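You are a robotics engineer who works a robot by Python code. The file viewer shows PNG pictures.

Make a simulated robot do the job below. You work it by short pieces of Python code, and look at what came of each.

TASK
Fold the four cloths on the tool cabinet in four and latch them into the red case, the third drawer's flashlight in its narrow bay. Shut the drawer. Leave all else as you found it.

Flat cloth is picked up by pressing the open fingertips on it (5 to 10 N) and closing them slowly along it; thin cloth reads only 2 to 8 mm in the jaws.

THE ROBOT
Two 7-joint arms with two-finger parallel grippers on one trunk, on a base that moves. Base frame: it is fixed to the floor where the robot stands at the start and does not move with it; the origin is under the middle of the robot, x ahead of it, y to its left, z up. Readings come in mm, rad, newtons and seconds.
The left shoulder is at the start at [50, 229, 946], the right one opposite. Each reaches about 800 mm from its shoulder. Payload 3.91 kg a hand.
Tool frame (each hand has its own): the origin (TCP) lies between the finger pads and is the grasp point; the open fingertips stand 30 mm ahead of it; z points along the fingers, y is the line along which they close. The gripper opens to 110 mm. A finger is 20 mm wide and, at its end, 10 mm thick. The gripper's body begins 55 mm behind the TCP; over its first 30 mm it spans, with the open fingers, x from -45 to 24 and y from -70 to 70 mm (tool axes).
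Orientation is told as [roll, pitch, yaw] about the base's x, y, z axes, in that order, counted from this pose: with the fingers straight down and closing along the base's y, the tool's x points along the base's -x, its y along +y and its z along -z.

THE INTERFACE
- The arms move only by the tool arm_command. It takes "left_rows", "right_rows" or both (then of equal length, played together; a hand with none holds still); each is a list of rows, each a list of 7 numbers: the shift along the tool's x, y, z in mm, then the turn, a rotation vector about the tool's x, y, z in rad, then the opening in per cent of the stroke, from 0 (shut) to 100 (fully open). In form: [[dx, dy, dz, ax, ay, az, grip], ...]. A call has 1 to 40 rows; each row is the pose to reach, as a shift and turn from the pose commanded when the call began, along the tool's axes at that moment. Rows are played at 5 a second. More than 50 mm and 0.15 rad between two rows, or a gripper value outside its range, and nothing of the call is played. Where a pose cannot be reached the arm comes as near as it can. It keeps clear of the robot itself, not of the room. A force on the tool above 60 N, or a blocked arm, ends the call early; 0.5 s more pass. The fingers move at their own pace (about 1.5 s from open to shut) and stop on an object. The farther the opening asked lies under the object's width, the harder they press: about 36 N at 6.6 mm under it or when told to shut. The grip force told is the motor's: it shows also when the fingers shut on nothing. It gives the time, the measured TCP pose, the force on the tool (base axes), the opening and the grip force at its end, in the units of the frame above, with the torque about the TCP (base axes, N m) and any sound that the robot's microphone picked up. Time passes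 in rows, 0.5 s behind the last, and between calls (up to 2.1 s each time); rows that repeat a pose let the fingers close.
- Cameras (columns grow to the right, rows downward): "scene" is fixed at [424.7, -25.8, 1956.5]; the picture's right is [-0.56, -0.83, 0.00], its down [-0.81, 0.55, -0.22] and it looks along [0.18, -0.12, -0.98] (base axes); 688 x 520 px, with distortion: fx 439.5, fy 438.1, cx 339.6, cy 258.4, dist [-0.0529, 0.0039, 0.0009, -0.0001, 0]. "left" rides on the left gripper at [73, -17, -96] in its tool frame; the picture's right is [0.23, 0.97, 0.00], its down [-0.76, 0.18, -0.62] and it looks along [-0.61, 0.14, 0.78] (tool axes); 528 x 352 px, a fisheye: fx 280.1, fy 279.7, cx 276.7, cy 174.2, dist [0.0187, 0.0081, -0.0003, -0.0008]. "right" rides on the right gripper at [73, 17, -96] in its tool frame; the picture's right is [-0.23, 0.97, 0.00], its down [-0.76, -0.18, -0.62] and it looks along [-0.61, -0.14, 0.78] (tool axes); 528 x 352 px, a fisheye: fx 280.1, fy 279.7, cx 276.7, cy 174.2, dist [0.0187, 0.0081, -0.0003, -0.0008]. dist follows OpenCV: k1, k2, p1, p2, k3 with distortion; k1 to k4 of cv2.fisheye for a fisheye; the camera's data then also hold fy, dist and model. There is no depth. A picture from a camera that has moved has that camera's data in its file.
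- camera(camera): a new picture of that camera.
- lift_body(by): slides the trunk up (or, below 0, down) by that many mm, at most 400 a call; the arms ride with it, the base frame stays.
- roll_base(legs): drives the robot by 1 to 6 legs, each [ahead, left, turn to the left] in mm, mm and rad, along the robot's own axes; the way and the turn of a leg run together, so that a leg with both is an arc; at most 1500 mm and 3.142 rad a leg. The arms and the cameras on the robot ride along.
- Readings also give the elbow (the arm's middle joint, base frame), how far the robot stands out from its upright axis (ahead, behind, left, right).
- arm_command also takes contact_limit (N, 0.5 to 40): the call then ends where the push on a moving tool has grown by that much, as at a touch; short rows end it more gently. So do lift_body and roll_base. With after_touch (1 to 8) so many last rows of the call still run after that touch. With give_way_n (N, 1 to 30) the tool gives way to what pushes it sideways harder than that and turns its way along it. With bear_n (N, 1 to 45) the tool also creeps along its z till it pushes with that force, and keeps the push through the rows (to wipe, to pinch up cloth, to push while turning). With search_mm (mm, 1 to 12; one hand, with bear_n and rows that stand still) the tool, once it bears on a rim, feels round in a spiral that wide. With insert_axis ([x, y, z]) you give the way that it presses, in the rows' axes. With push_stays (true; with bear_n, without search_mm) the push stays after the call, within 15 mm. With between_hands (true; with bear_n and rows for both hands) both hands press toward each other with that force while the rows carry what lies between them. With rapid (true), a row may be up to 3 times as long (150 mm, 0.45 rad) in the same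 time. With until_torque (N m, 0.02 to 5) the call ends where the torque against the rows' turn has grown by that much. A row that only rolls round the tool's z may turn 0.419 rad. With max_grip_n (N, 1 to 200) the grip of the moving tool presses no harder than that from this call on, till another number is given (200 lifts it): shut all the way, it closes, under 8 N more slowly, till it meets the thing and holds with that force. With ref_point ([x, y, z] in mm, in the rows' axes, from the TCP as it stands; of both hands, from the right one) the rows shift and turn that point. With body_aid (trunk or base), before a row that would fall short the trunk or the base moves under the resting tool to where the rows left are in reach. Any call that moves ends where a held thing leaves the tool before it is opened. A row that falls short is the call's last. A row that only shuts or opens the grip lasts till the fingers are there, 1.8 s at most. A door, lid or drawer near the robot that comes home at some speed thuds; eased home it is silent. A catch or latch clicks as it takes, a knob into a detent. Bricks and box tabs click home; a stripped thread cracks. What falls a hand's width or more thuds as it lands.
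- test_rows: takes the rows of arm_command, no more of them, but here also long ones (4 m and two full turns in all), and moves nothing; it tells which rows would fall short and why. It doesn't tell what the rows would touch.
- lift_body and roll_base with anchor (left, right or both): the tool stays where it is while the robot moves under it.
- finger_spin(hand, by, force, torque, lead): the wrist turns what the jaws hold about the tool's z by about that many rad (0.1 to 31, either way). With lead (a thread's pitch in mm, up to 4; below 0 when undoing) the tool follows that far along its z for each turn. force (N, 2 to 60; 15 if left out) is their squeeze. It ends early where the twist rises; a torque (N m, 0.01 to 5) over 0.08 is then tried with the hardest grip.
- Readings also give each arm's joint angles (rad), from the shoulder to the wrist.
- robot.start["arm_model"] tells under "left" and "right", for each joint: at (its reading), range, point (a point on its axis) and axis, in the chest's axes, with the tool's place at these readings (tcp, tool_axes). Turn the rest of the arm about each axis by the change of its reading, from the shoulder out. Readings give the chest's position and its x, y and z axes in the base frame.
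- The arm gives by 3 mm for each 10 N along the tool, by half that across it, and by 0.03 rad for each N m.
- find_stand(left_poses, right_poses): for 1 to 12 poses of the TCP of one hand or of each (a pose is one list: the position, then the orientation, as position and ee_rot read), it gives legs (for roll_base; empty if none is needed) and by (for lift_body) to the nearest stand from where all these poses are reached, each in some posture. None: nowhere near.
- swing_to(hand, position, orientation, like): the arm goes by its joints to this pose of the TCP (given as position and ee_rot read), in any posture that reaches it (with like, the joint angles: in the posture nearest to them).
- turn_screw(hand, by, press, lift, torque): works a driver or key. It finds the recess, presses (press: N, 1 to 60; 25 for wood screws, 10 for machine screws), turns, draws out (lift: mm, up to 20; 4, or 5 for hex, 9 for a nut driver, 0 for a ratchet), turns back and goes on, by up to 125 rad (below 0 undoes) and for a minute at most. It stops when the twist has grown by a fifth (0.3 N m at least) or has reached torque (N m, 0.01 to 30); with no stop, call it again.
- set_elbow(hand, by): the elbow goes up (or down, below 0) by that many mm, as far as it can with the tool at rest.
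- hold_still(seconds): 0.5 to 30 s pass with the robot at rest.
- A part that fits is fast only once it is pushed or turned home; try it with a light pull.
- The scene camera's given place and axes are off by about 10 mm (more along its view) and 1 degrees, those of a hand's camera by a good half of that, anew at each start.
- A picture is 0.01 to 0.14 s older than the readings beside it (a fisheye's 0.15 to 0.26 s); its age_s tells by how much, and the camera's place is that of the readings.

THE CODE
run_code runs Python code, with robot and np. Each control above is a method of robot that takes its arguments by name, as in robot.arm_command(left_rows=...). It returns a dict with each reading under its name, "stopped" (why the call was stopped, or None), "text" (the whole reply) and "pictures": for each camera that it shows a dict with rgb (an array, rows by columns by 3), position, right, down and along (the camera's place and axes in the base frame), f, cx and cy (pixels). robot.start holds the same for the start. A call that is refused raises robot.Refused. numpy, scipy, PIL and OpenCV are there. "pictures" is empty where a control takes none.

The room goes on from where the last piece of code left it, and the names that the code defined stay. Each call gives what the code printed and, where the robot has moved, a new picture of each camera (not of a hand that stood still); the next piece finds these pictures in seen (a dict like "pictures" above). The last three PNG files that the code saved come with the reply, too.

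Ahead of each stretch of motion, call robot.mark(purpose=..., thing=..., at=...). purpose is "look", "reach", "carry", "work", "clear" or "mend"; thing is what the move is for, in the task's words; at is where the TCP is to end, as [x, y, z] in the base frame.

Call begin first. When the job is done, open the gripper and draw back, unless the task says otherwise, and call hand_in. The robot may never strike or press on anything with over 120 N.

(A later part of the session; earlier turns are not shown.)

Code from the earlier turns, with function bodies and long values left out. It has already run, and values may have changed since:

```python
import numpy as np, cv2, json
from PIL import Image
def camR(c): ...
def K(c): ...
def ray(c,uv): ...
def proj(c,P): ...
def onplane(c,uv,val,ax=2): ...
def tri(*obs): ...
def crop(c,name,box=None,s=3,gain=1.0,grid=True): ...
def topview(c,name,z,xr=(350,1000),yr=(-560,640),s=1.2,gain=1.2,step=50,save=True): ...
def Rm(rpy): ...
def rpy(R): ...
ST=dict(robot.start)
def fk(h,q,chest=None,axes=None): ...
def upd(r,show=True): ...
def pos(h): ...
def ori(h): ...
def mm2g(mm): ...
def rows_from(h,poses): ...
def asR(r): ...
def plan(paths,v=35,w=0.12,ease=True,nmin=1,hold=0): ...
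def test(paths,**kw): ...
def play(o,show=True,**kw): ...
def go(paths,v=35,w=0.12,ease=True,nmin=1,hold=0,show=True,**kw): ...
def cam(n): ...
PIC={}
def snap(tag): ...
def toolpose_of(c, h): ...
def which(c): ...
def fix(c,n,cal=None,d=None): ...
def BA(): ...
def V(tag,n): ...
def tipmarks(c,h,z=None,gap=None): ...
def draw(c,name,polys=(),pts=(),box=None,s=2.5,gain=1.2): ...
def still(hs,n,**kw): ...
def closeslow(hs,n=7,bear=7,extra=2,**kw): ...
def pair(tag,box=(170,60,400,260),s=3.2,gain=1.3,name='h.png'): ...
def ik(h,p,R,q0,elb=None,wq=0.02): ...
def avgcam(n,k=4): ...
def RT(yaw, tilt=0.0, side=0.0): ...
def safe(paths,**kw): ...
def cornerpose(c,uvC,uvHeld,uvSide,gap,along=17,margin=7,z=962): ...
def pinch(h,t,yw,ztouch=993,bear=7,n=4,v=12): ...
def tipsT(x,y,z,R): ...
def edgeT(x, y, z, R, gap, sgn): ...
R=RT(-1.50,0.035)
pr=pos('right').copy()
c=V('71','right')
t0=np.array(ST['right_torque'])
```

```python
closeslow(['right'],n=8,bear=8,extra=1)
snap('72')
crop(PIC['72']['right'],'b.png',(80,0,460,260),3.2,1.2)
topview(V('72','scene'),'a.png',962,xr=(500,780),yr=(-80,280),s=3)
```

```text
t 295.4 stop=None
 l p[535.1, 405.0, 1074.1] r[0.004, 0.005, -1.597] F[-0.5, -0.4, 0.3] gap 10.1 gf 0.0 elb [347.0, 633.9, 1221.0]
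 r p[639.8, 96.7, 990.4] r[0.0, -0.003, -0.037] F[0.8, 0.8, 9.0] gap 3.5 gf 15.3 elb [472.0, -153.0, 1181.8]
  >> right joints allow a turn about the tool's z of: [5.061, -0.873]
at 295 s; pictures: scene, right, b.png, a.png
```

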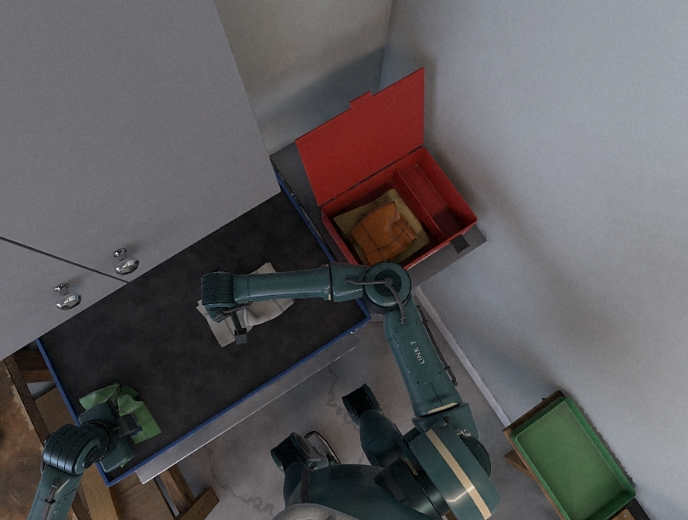

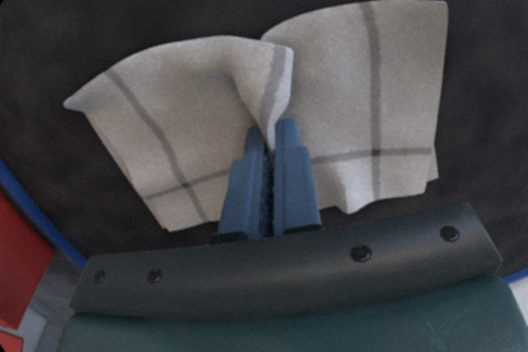

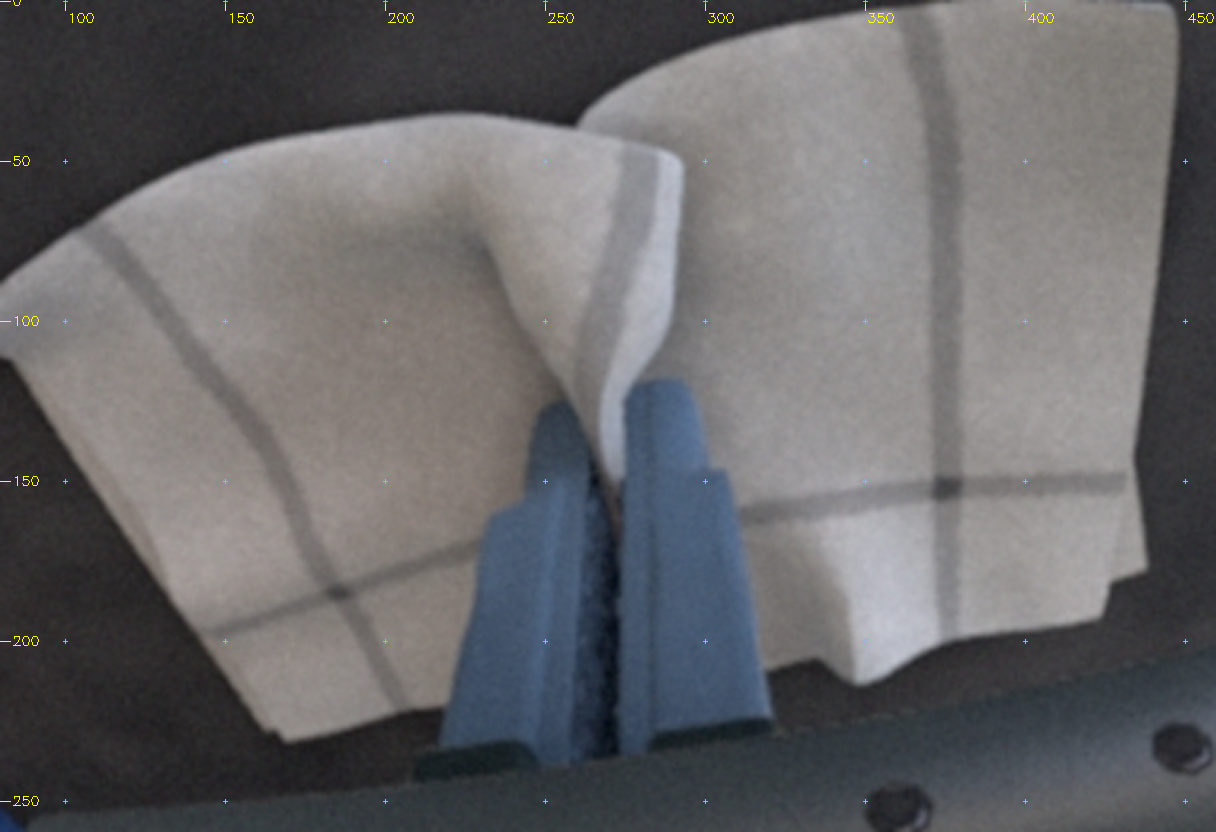

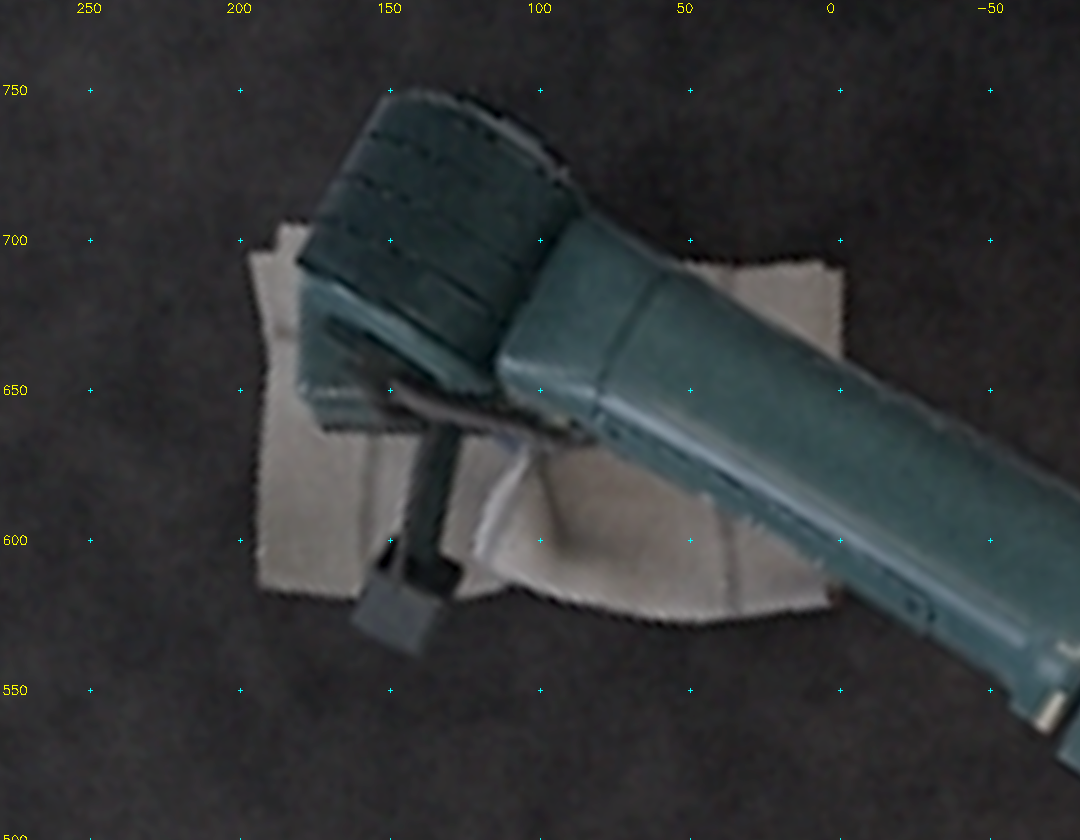

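```python
robot.mark(purpose='carry',thing='white cloth',at=[600,-80,1138])
R=RT(-0.05)
r=safe({'right':[([637,96,1025],R,0),([628,94,1070],R,0),([615,70,1110],R,0),([603,0,1132],R,0),([600,-80,1138],RT(-0.06,0,0.08),0)]},v=22)
snap('73')
crop(PIC['73']['right'],'b.png',(110,0,410,230),4,1.2)
crop(PIC['73']['scene'],'a.png',(260,210,380,320),8,1.3)
```

```text
t 298.7 stop=None
 l p[535.6, 404.8, 1073.9] r[0.002, 0.005, -1.597] F[-0.5, -0.3, 0.3] gap 10.1 gf 0.0 elb [347.0, 635.0, 1221.1]
 r p[600.2, -80.8, 1134.3] r[0.08, 0.007, -0.062] F[0.0, 0.4, 0.9] gap 3.5 gf 14.9 elb [391.1, -295.0, 1241.1]
  >> right joints allow a turn about the tool's z of: [5.236, -0.698]
at 299 s; pictures: scene, right, b.png, a.png
```

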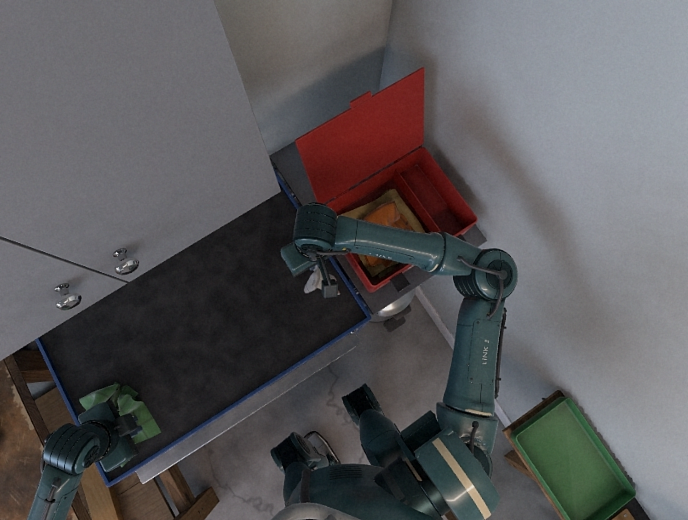

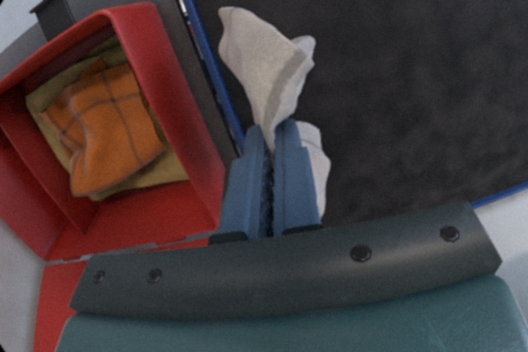

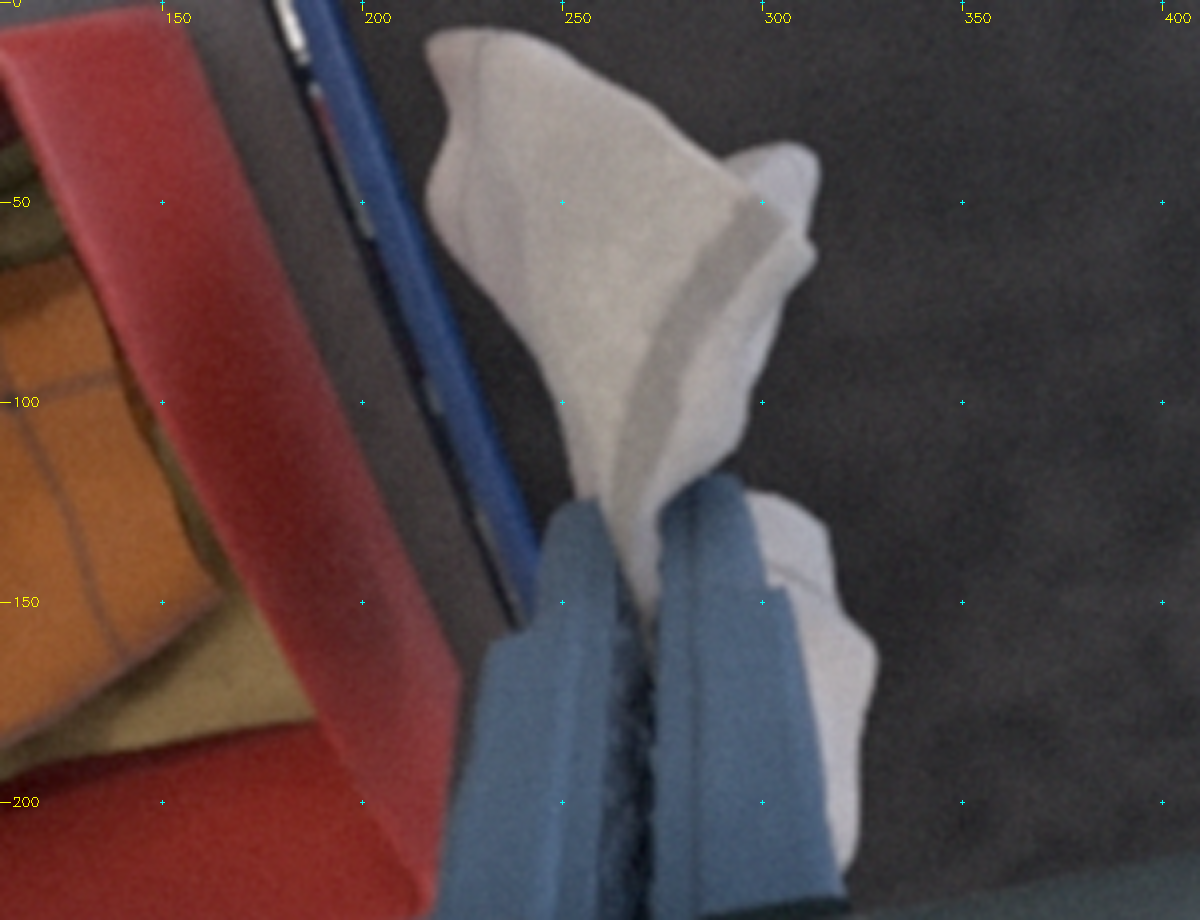

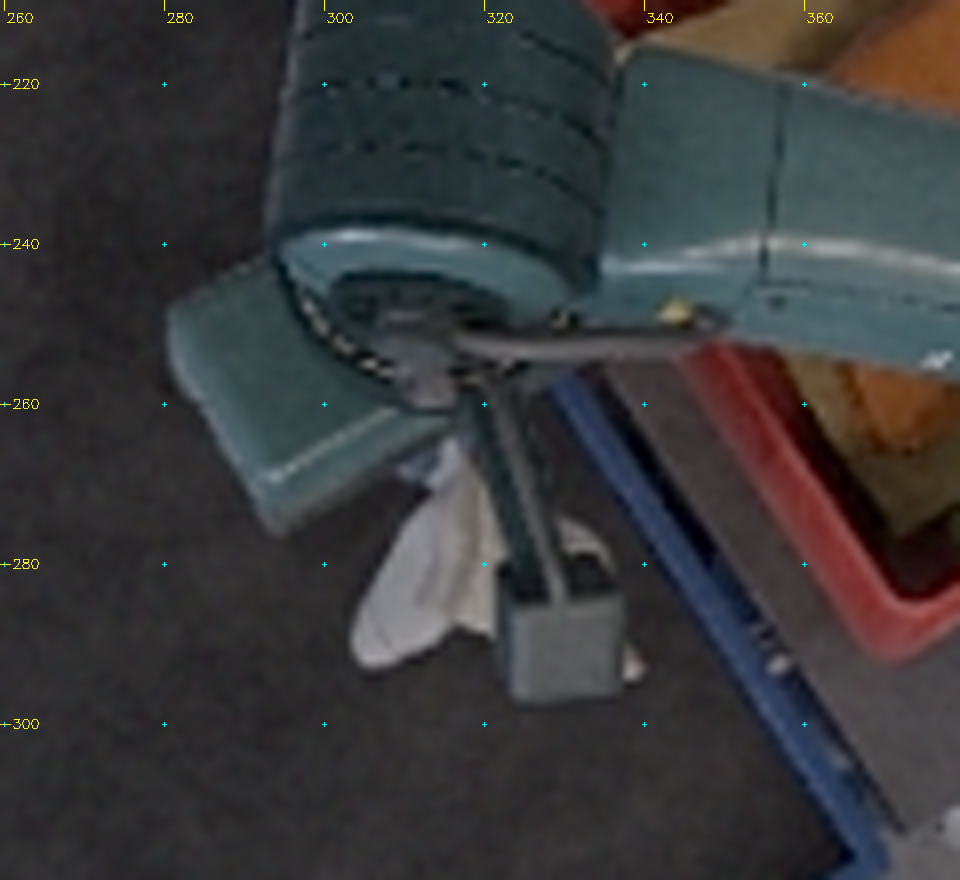

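```python
Ra=RT(-0.08,0,0.2);Rb=RT(-0.10,0,0.35)
robot.mark(purpose='carry',thing='white cloth',at=[600,-296,1036])
r=safe({'right':[(tipsT(600,-125,1085,Ra),Ra,0),(tipsT(600,-168,1068,Rb),Rb,0),(tipsT(600,-208,1050,Rb),Rb,0),(tipsT(600,-248,1026,Rb),Rb,0),(tipsT(600,-286,1008,Rb),Rb,0)]},v=13)
snap('74')
crop(PIC['74']['right'],'b.png',(110,0,460,260),3.6,1.3)
topview(V('74','scene'),'a.png',998,xr=(450,760),yr=(-460,-100),s=3,step=20)
```

```text
t 303.8 stop=None
 l p[535.5, 404.9, 1073.9] r[0.002, 0.005, -1.597] F[-0.5, -0.3, 0.2] gap 10.1 gf 0.1 elb [347.0, 634.0, 1219.8]
 r p[599.8, -295.7, 1036.7] r[0.344, 0.035, -0.091] F[-0.3, 0.4, 1.3] gap 3.5 gf 15.2 elb [299.9, -361.1, 1194.0]
  >> right joints allow a turn about the tool's z of: [5.934, 0.0]
at 304 s; pictures: scene, right, b.png, a.png
```

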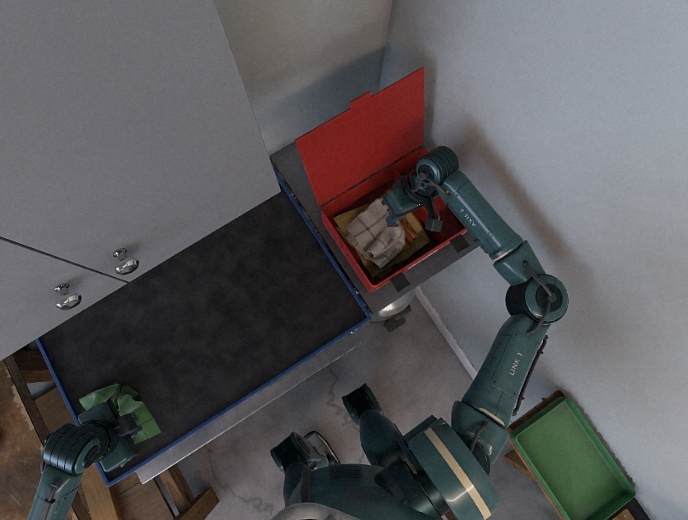

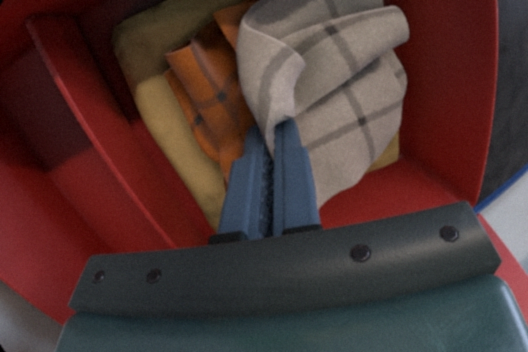

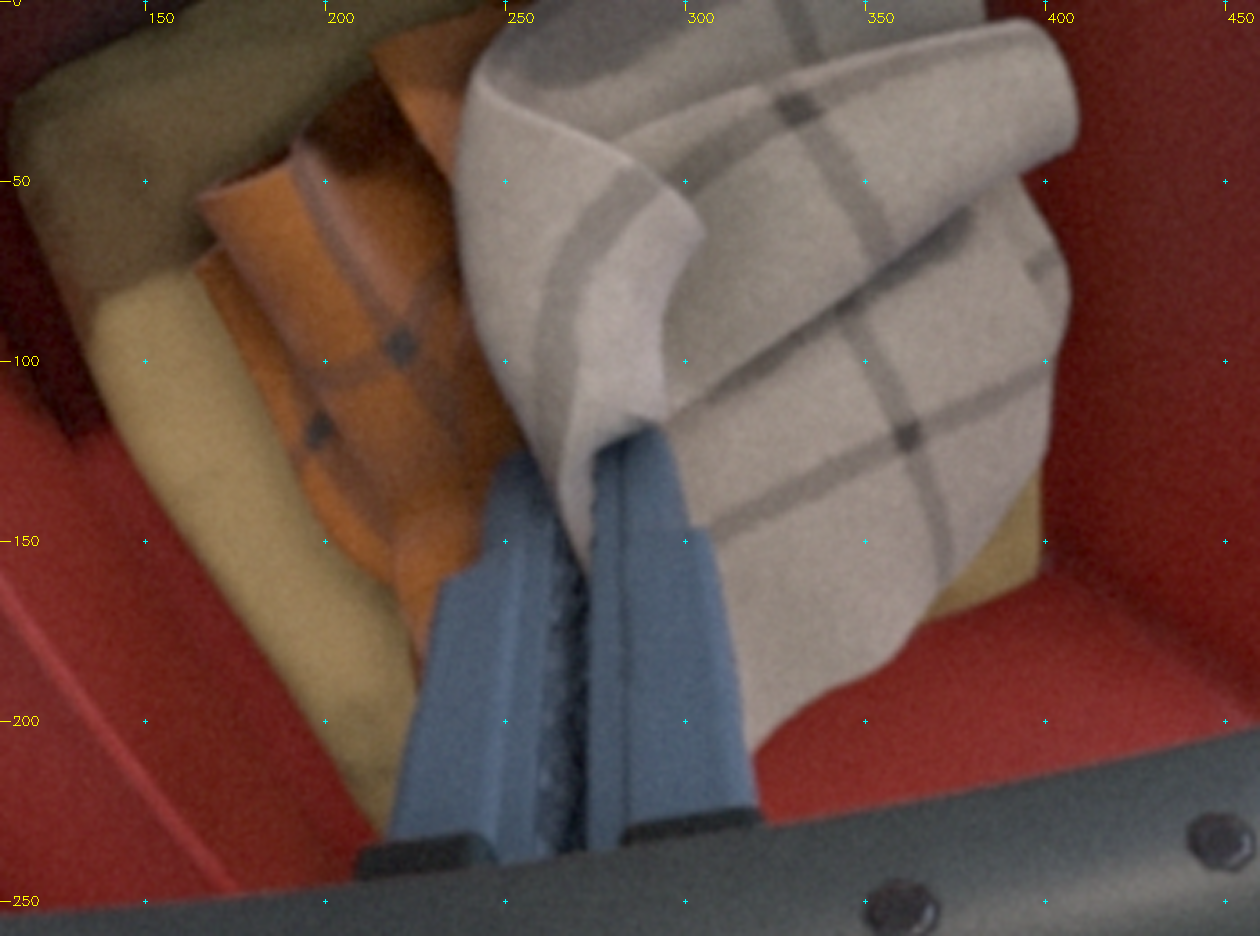

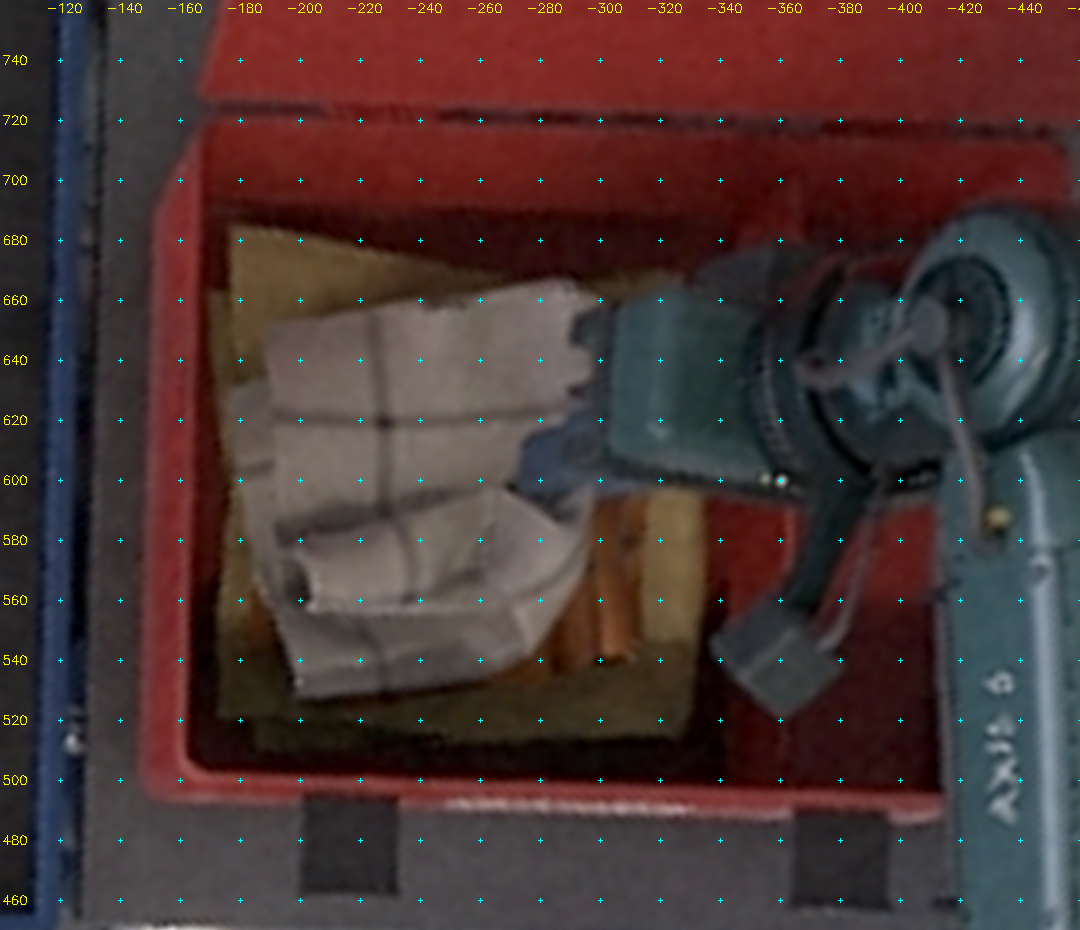

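```python
Rb=RT(-0.10,0,0.35);Rc=RT(-0.10,0,0.15);Rd=RT(-0.12,0,0.0)
robot.mark(purpose='clear',thing='white cloth',at=[612,-240,1105])
r=safe({'right':[(tipsT(600,-294,1005,Rb),Rb,mm2g(14)),(tipsT(600,-310,1005,Rc),Rc,mm2g(16)),(tipsT(600,-322,1010,Rd),Rd,mm2g(16)),(tipsT(600,-320,1045,Rd),Rd,mm2g(20)),([612,-240,1105],RT(-0.3),mm2g(30))]},v=13)
snap('75')
crop(PIC['75']['right'],'b.png',(60,0,460,260),3.2,1.4)
topview(V('75','right'),'a.png',998,xr=(490,720),yr=(-380,-140),s=4,step=20,gain=1.4)
topview(V('75','scene'),'c.png',998,xr=(450,760),yr=(-460,-100),s=3,step=20)
```

```text
t 307.1 stop=None
 l p[535.5, 404.9, 1073.9] r[0.002, 0.005, -1.597] F[-0.7, -0.3, 0.3] gap 10.1 gf 0.0 elb [345.9, 635.1, 1222.8]
 r p[612.5, -240.5, 1105.1] r[-0.002, 0.0, -0.302] F[0.0, 0.2, 0.9] gap 30.1 gf 0.1 elb [338.1, -340.2, 1223.2]
  >> right joints allow a turn about the tool's z of: [5.411, -0.524]
at 307 s; pictures: scene, right, b.png, a.png, c.png
```

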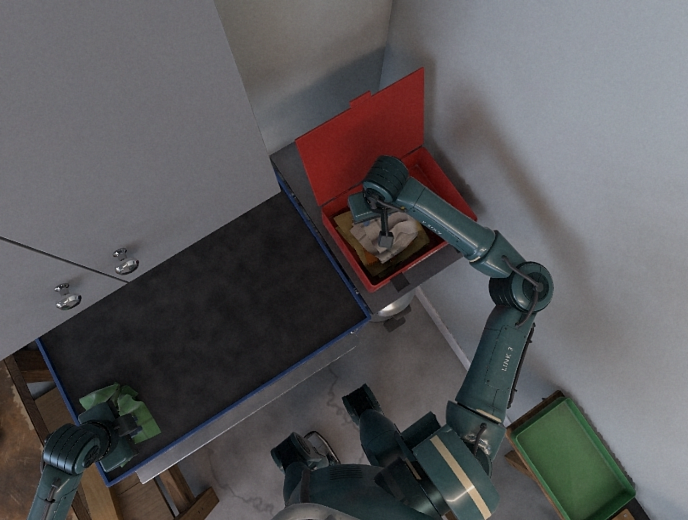

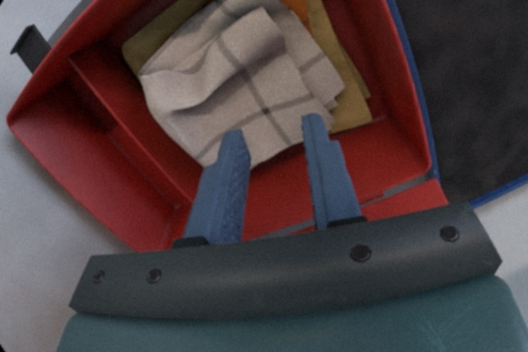

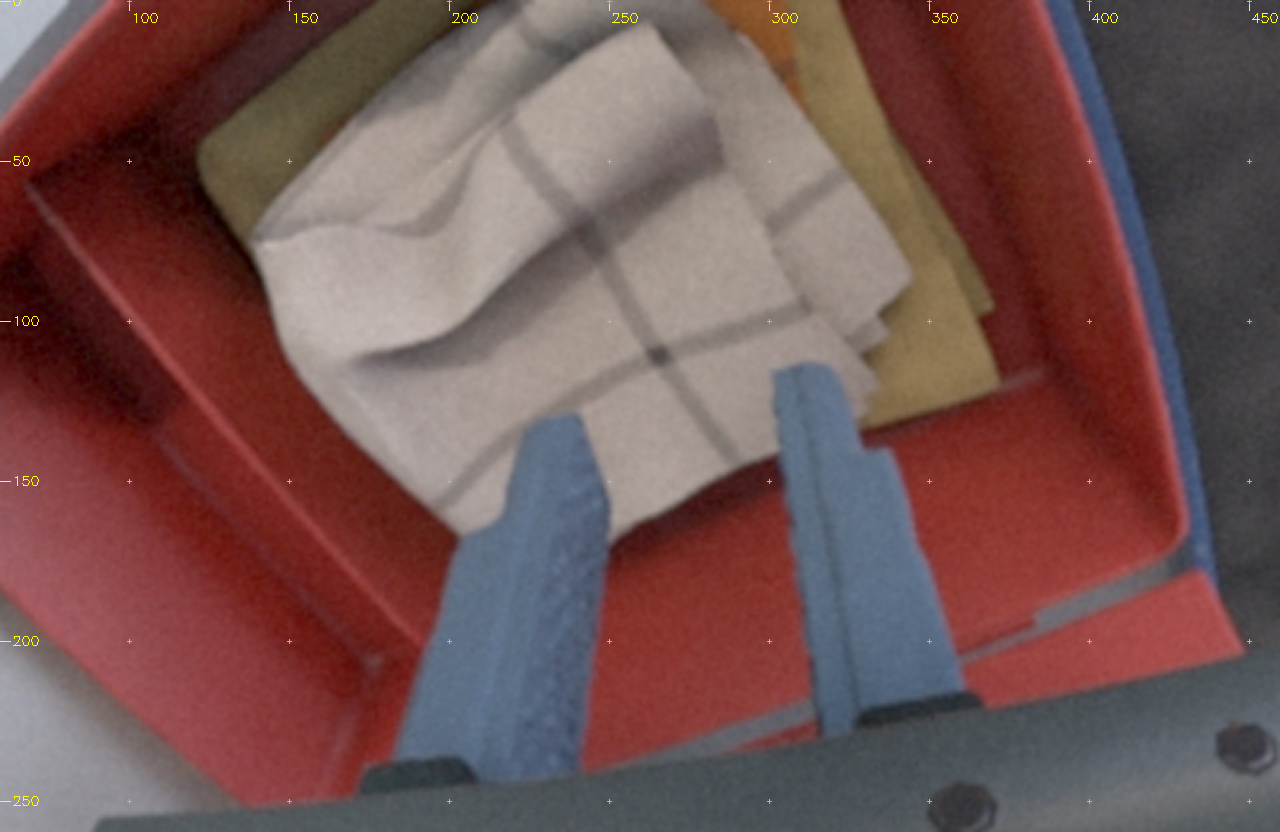

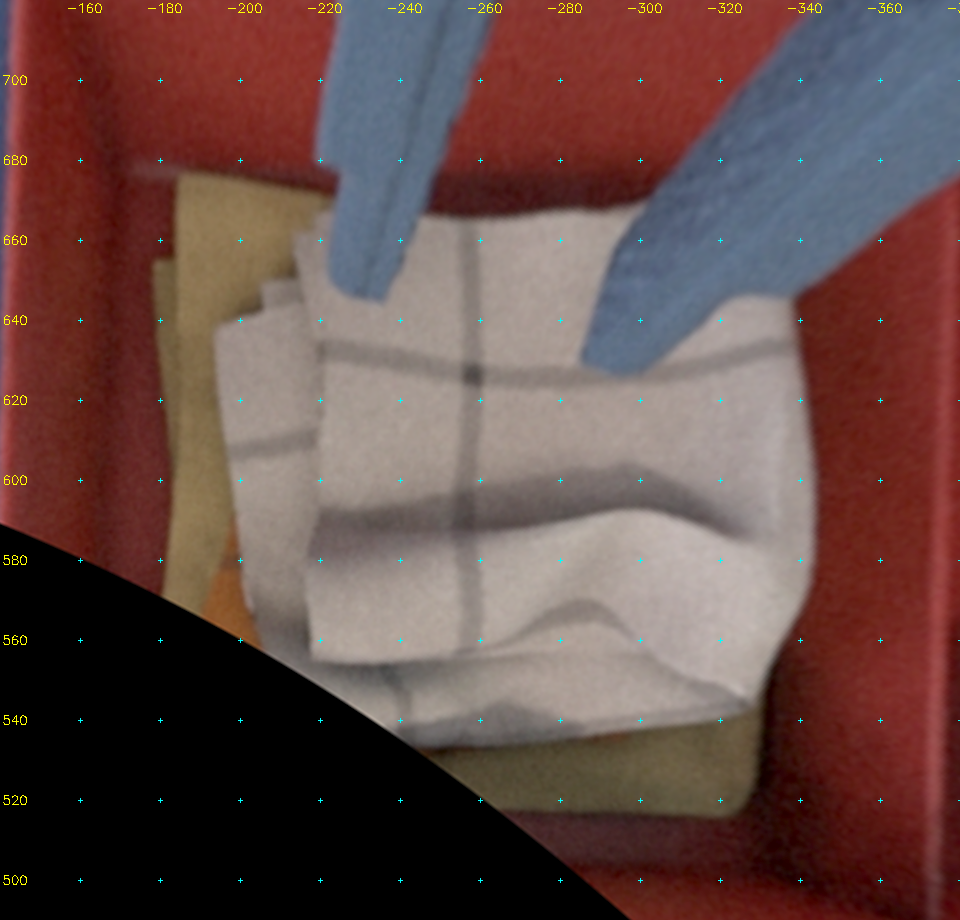

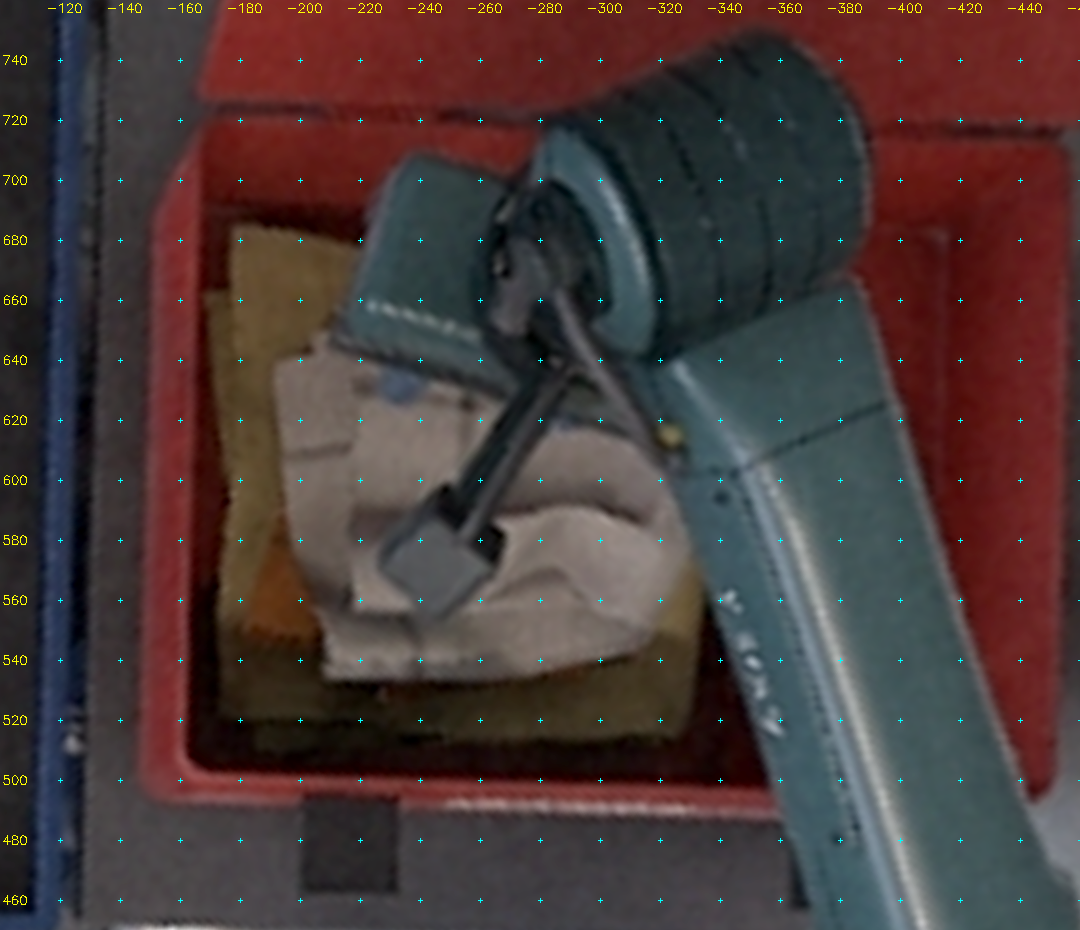

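```python
R=RT(-0.3)
robot.mark(purpose='work',thing='white cloth',at=[553,-230,1012])
r=safe({'right':[(tipsT(585,-246,1040,R),R,mm2g(12)),(tipsT(579,-247,1005,R),R,mm2g(8)),(tipsT(576,-246,984,R),R,mm2g(8))]},v=18)
snap('76a')
crop(PIC['76a']['right'],'b.png',(60,0,460,260),3.2,1.4)
```

```text
t 309.2 stop=None
 l p[535.4, 405.0, 1073.9] r[0.004, 0.005, -1.597] F[-0.6, -0.2, 0.3] gap 10.1 gf 0.1 elb [345.9, 635.1, 1222.8]
 r p[575.8, -245.4, 1016.5] r[0.005, 0.002, -0.3] F[0.1, -0.4, 5.4] gap 8.4 gf 0.1 elb [299.0, -362.0, 1196.0]
  >> right joints allow a turn about the tool's z of: [5.236, -0.524]
at 309 s; pictures: scene, right, b.png
```

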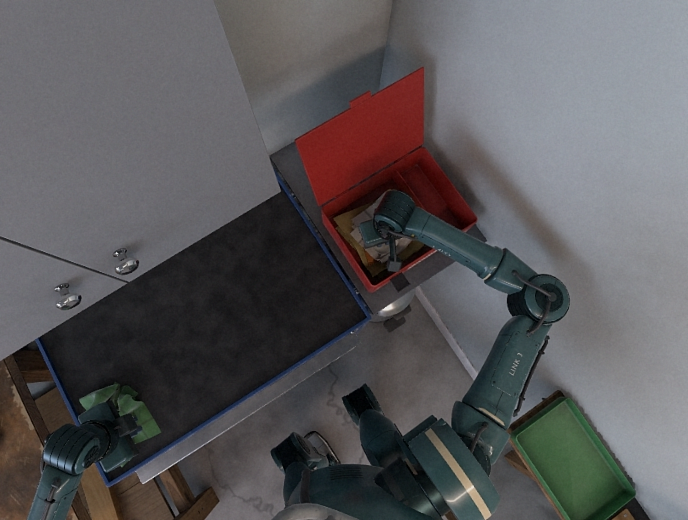

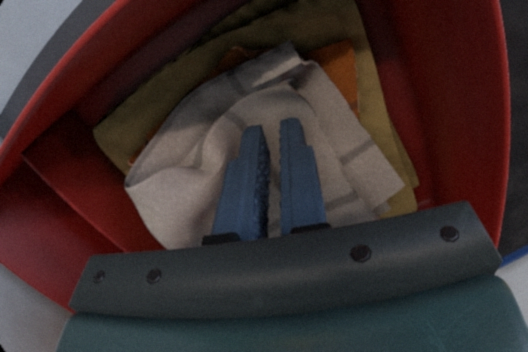

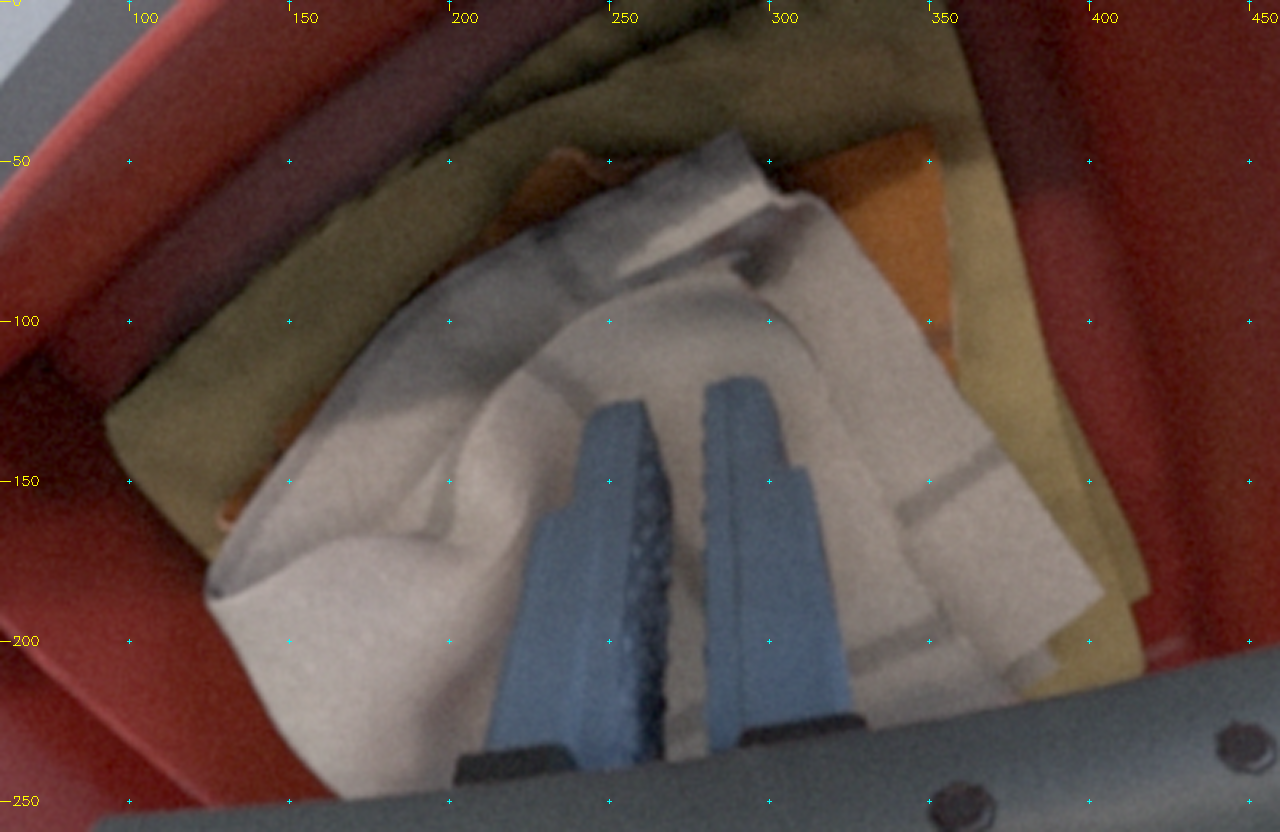

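```python
p=pos('right').copy()
r=safe({'right':[(p+[-22,14,1.0],None,None)]},v=7,show=True)
robot.mark(purpose='clear',thing='white cloth',at=[590,-200,1125])
p=pos('right').copy()
r=safe({'right':[(p+[0,0,35],None,None),([590,-200,1125],RT(-0.45),mm2g(30))]},v=28)
snap('76')
crop(PIC['76']['right'],'b.png',(60,0,460,260),3.2,1.4)
topview(V('76','right'),'a.png',995,xr=(490,720),yr=(-380,-140),s=4,step=20,gain=1.4)
```

```text
t 311.2 stop=None
 l p[535.5, 404.9, 1073.9] r[0.002, 0.005, -1.597] F[-0.7, -0.2, 0.4] gap 10.1 gf 0.0 elb [345.9, 635.1, 1222.8]
 r p[554.3, -232.2, 1016.2] r[0.009, -0.002, -0.3] F[1.4, -0.3, 3.6] gap 8.4 gf 0.1 elb [284.9, -368.0, 1196.0]
  >> right joints allow a turn about the tool's z of: [5.236, -0.698]
t 313.0 stop=None
 l p[535.6, 404.8, 1074.0] r[0.002, 0.005, -1.597] F[-0.6, -0.2, 0.4] gap 10.1 gf 0.2 elb [346.9, 634.0, 1222.8]
 r p[590.2, -198.5, 1124.2] r[-0.005, 0.005, -0.447] F[-0.1, 0.1, 1.0] gap 30.8 gf 0.0 elb [340.0, -339.0, 1228.0]
  >> right joints allow a turn about the tool's z of: [5.061, -0.873]
at 313 s; pictures: scene, right, b.png, a.png
```

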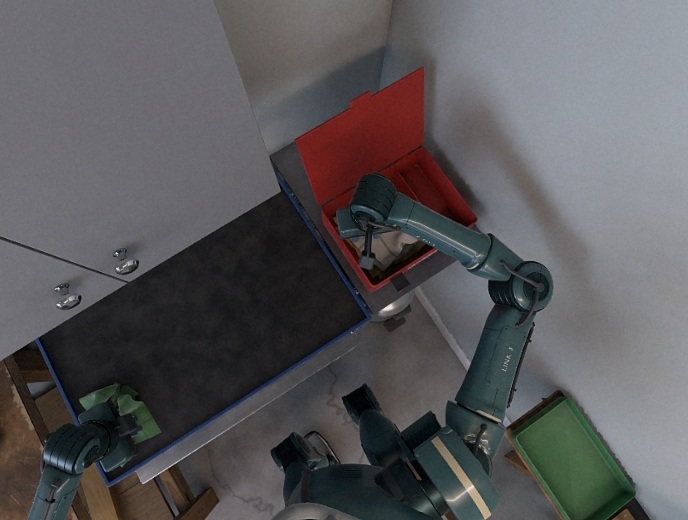

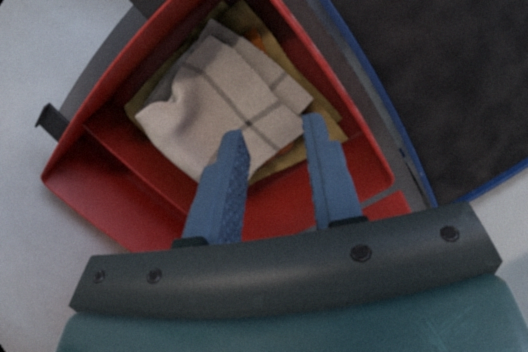

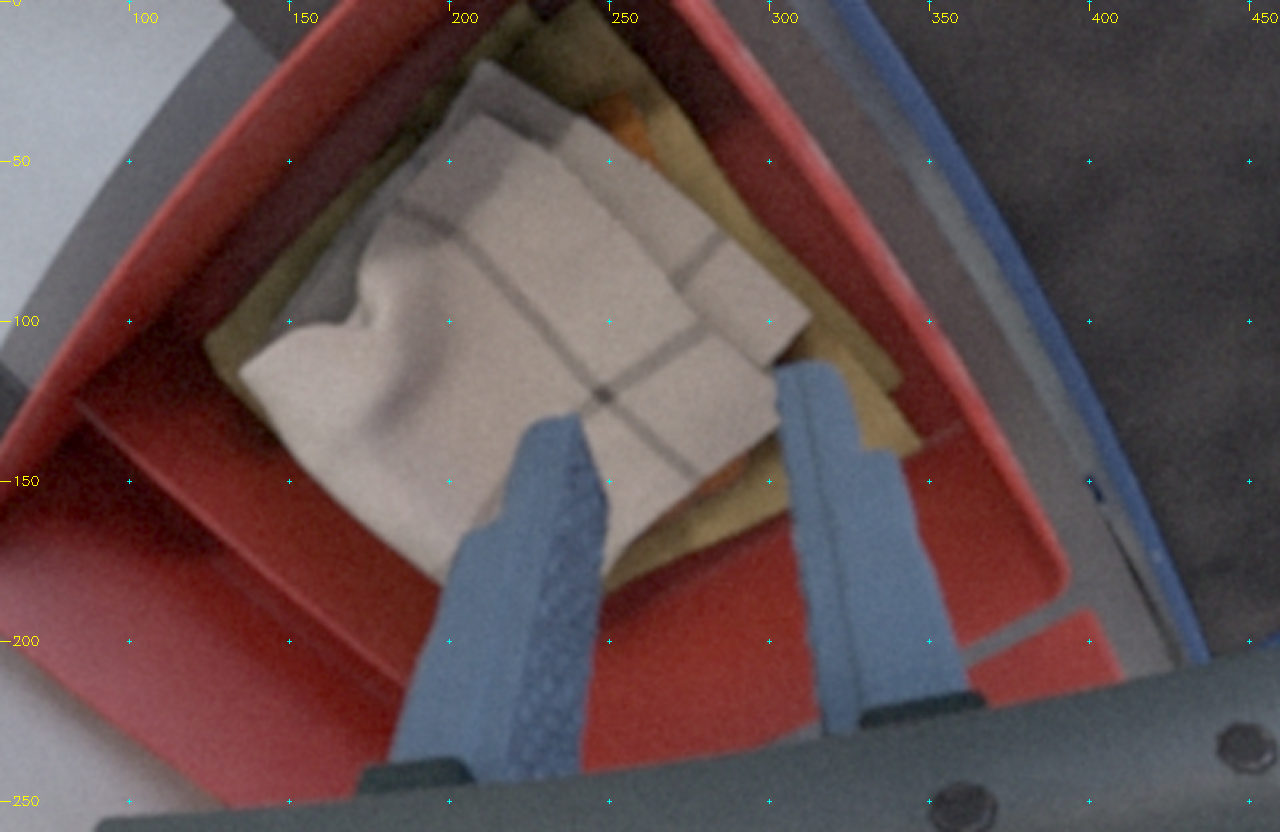

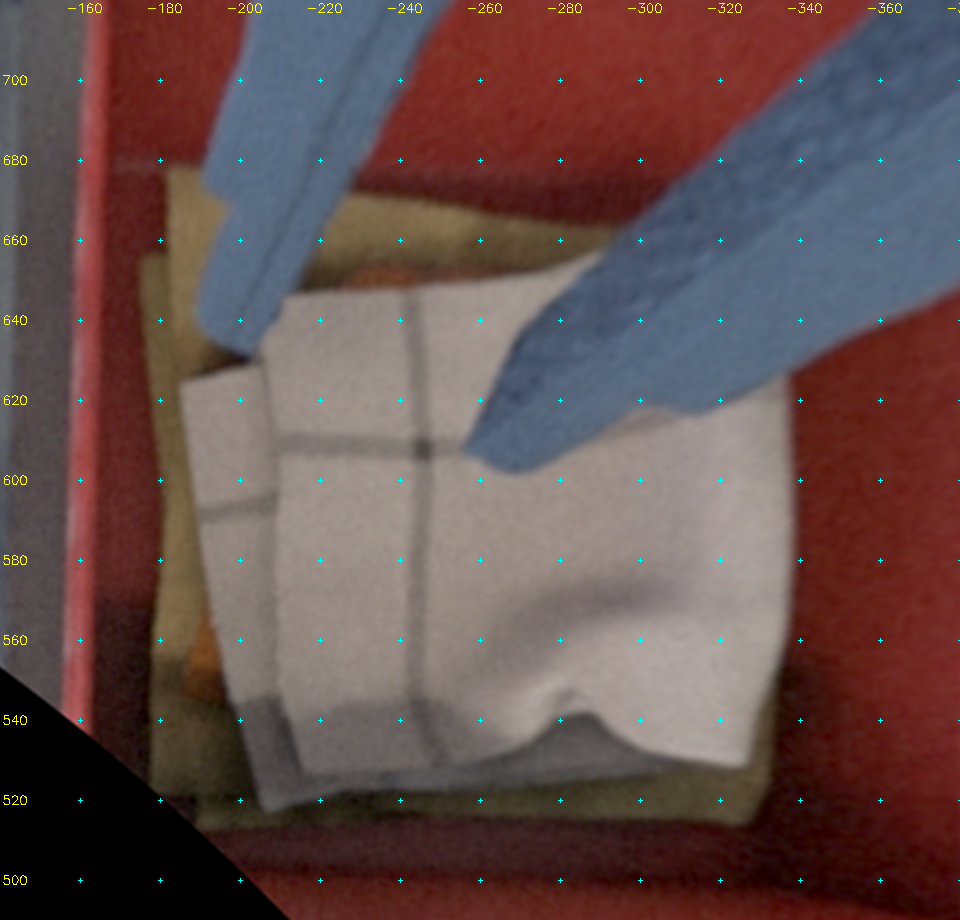

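```python
a=topview(V('76','left'),'a.png',964,xr=(460,700),yr=(370,570),s=4,step=20,gain=1.3)
b=topview(V('62','left'),'a.png',964,xr=(460,700),yr=(370,570),s=4,step=20,gain=1.3)
Image.fromarray(np.hstack([a,b])).save('a.png')
topview(V('63','scene'),'b.png',964,xr=(460,700),yr=(370,570),s=4,step=20,gain=1.4)
crop(PIC['62']['left'],'c.png',(220,20,440,180),5.5,1.2)
```

```text
at 313 s; pictures: a.png, b.png, c.png
```

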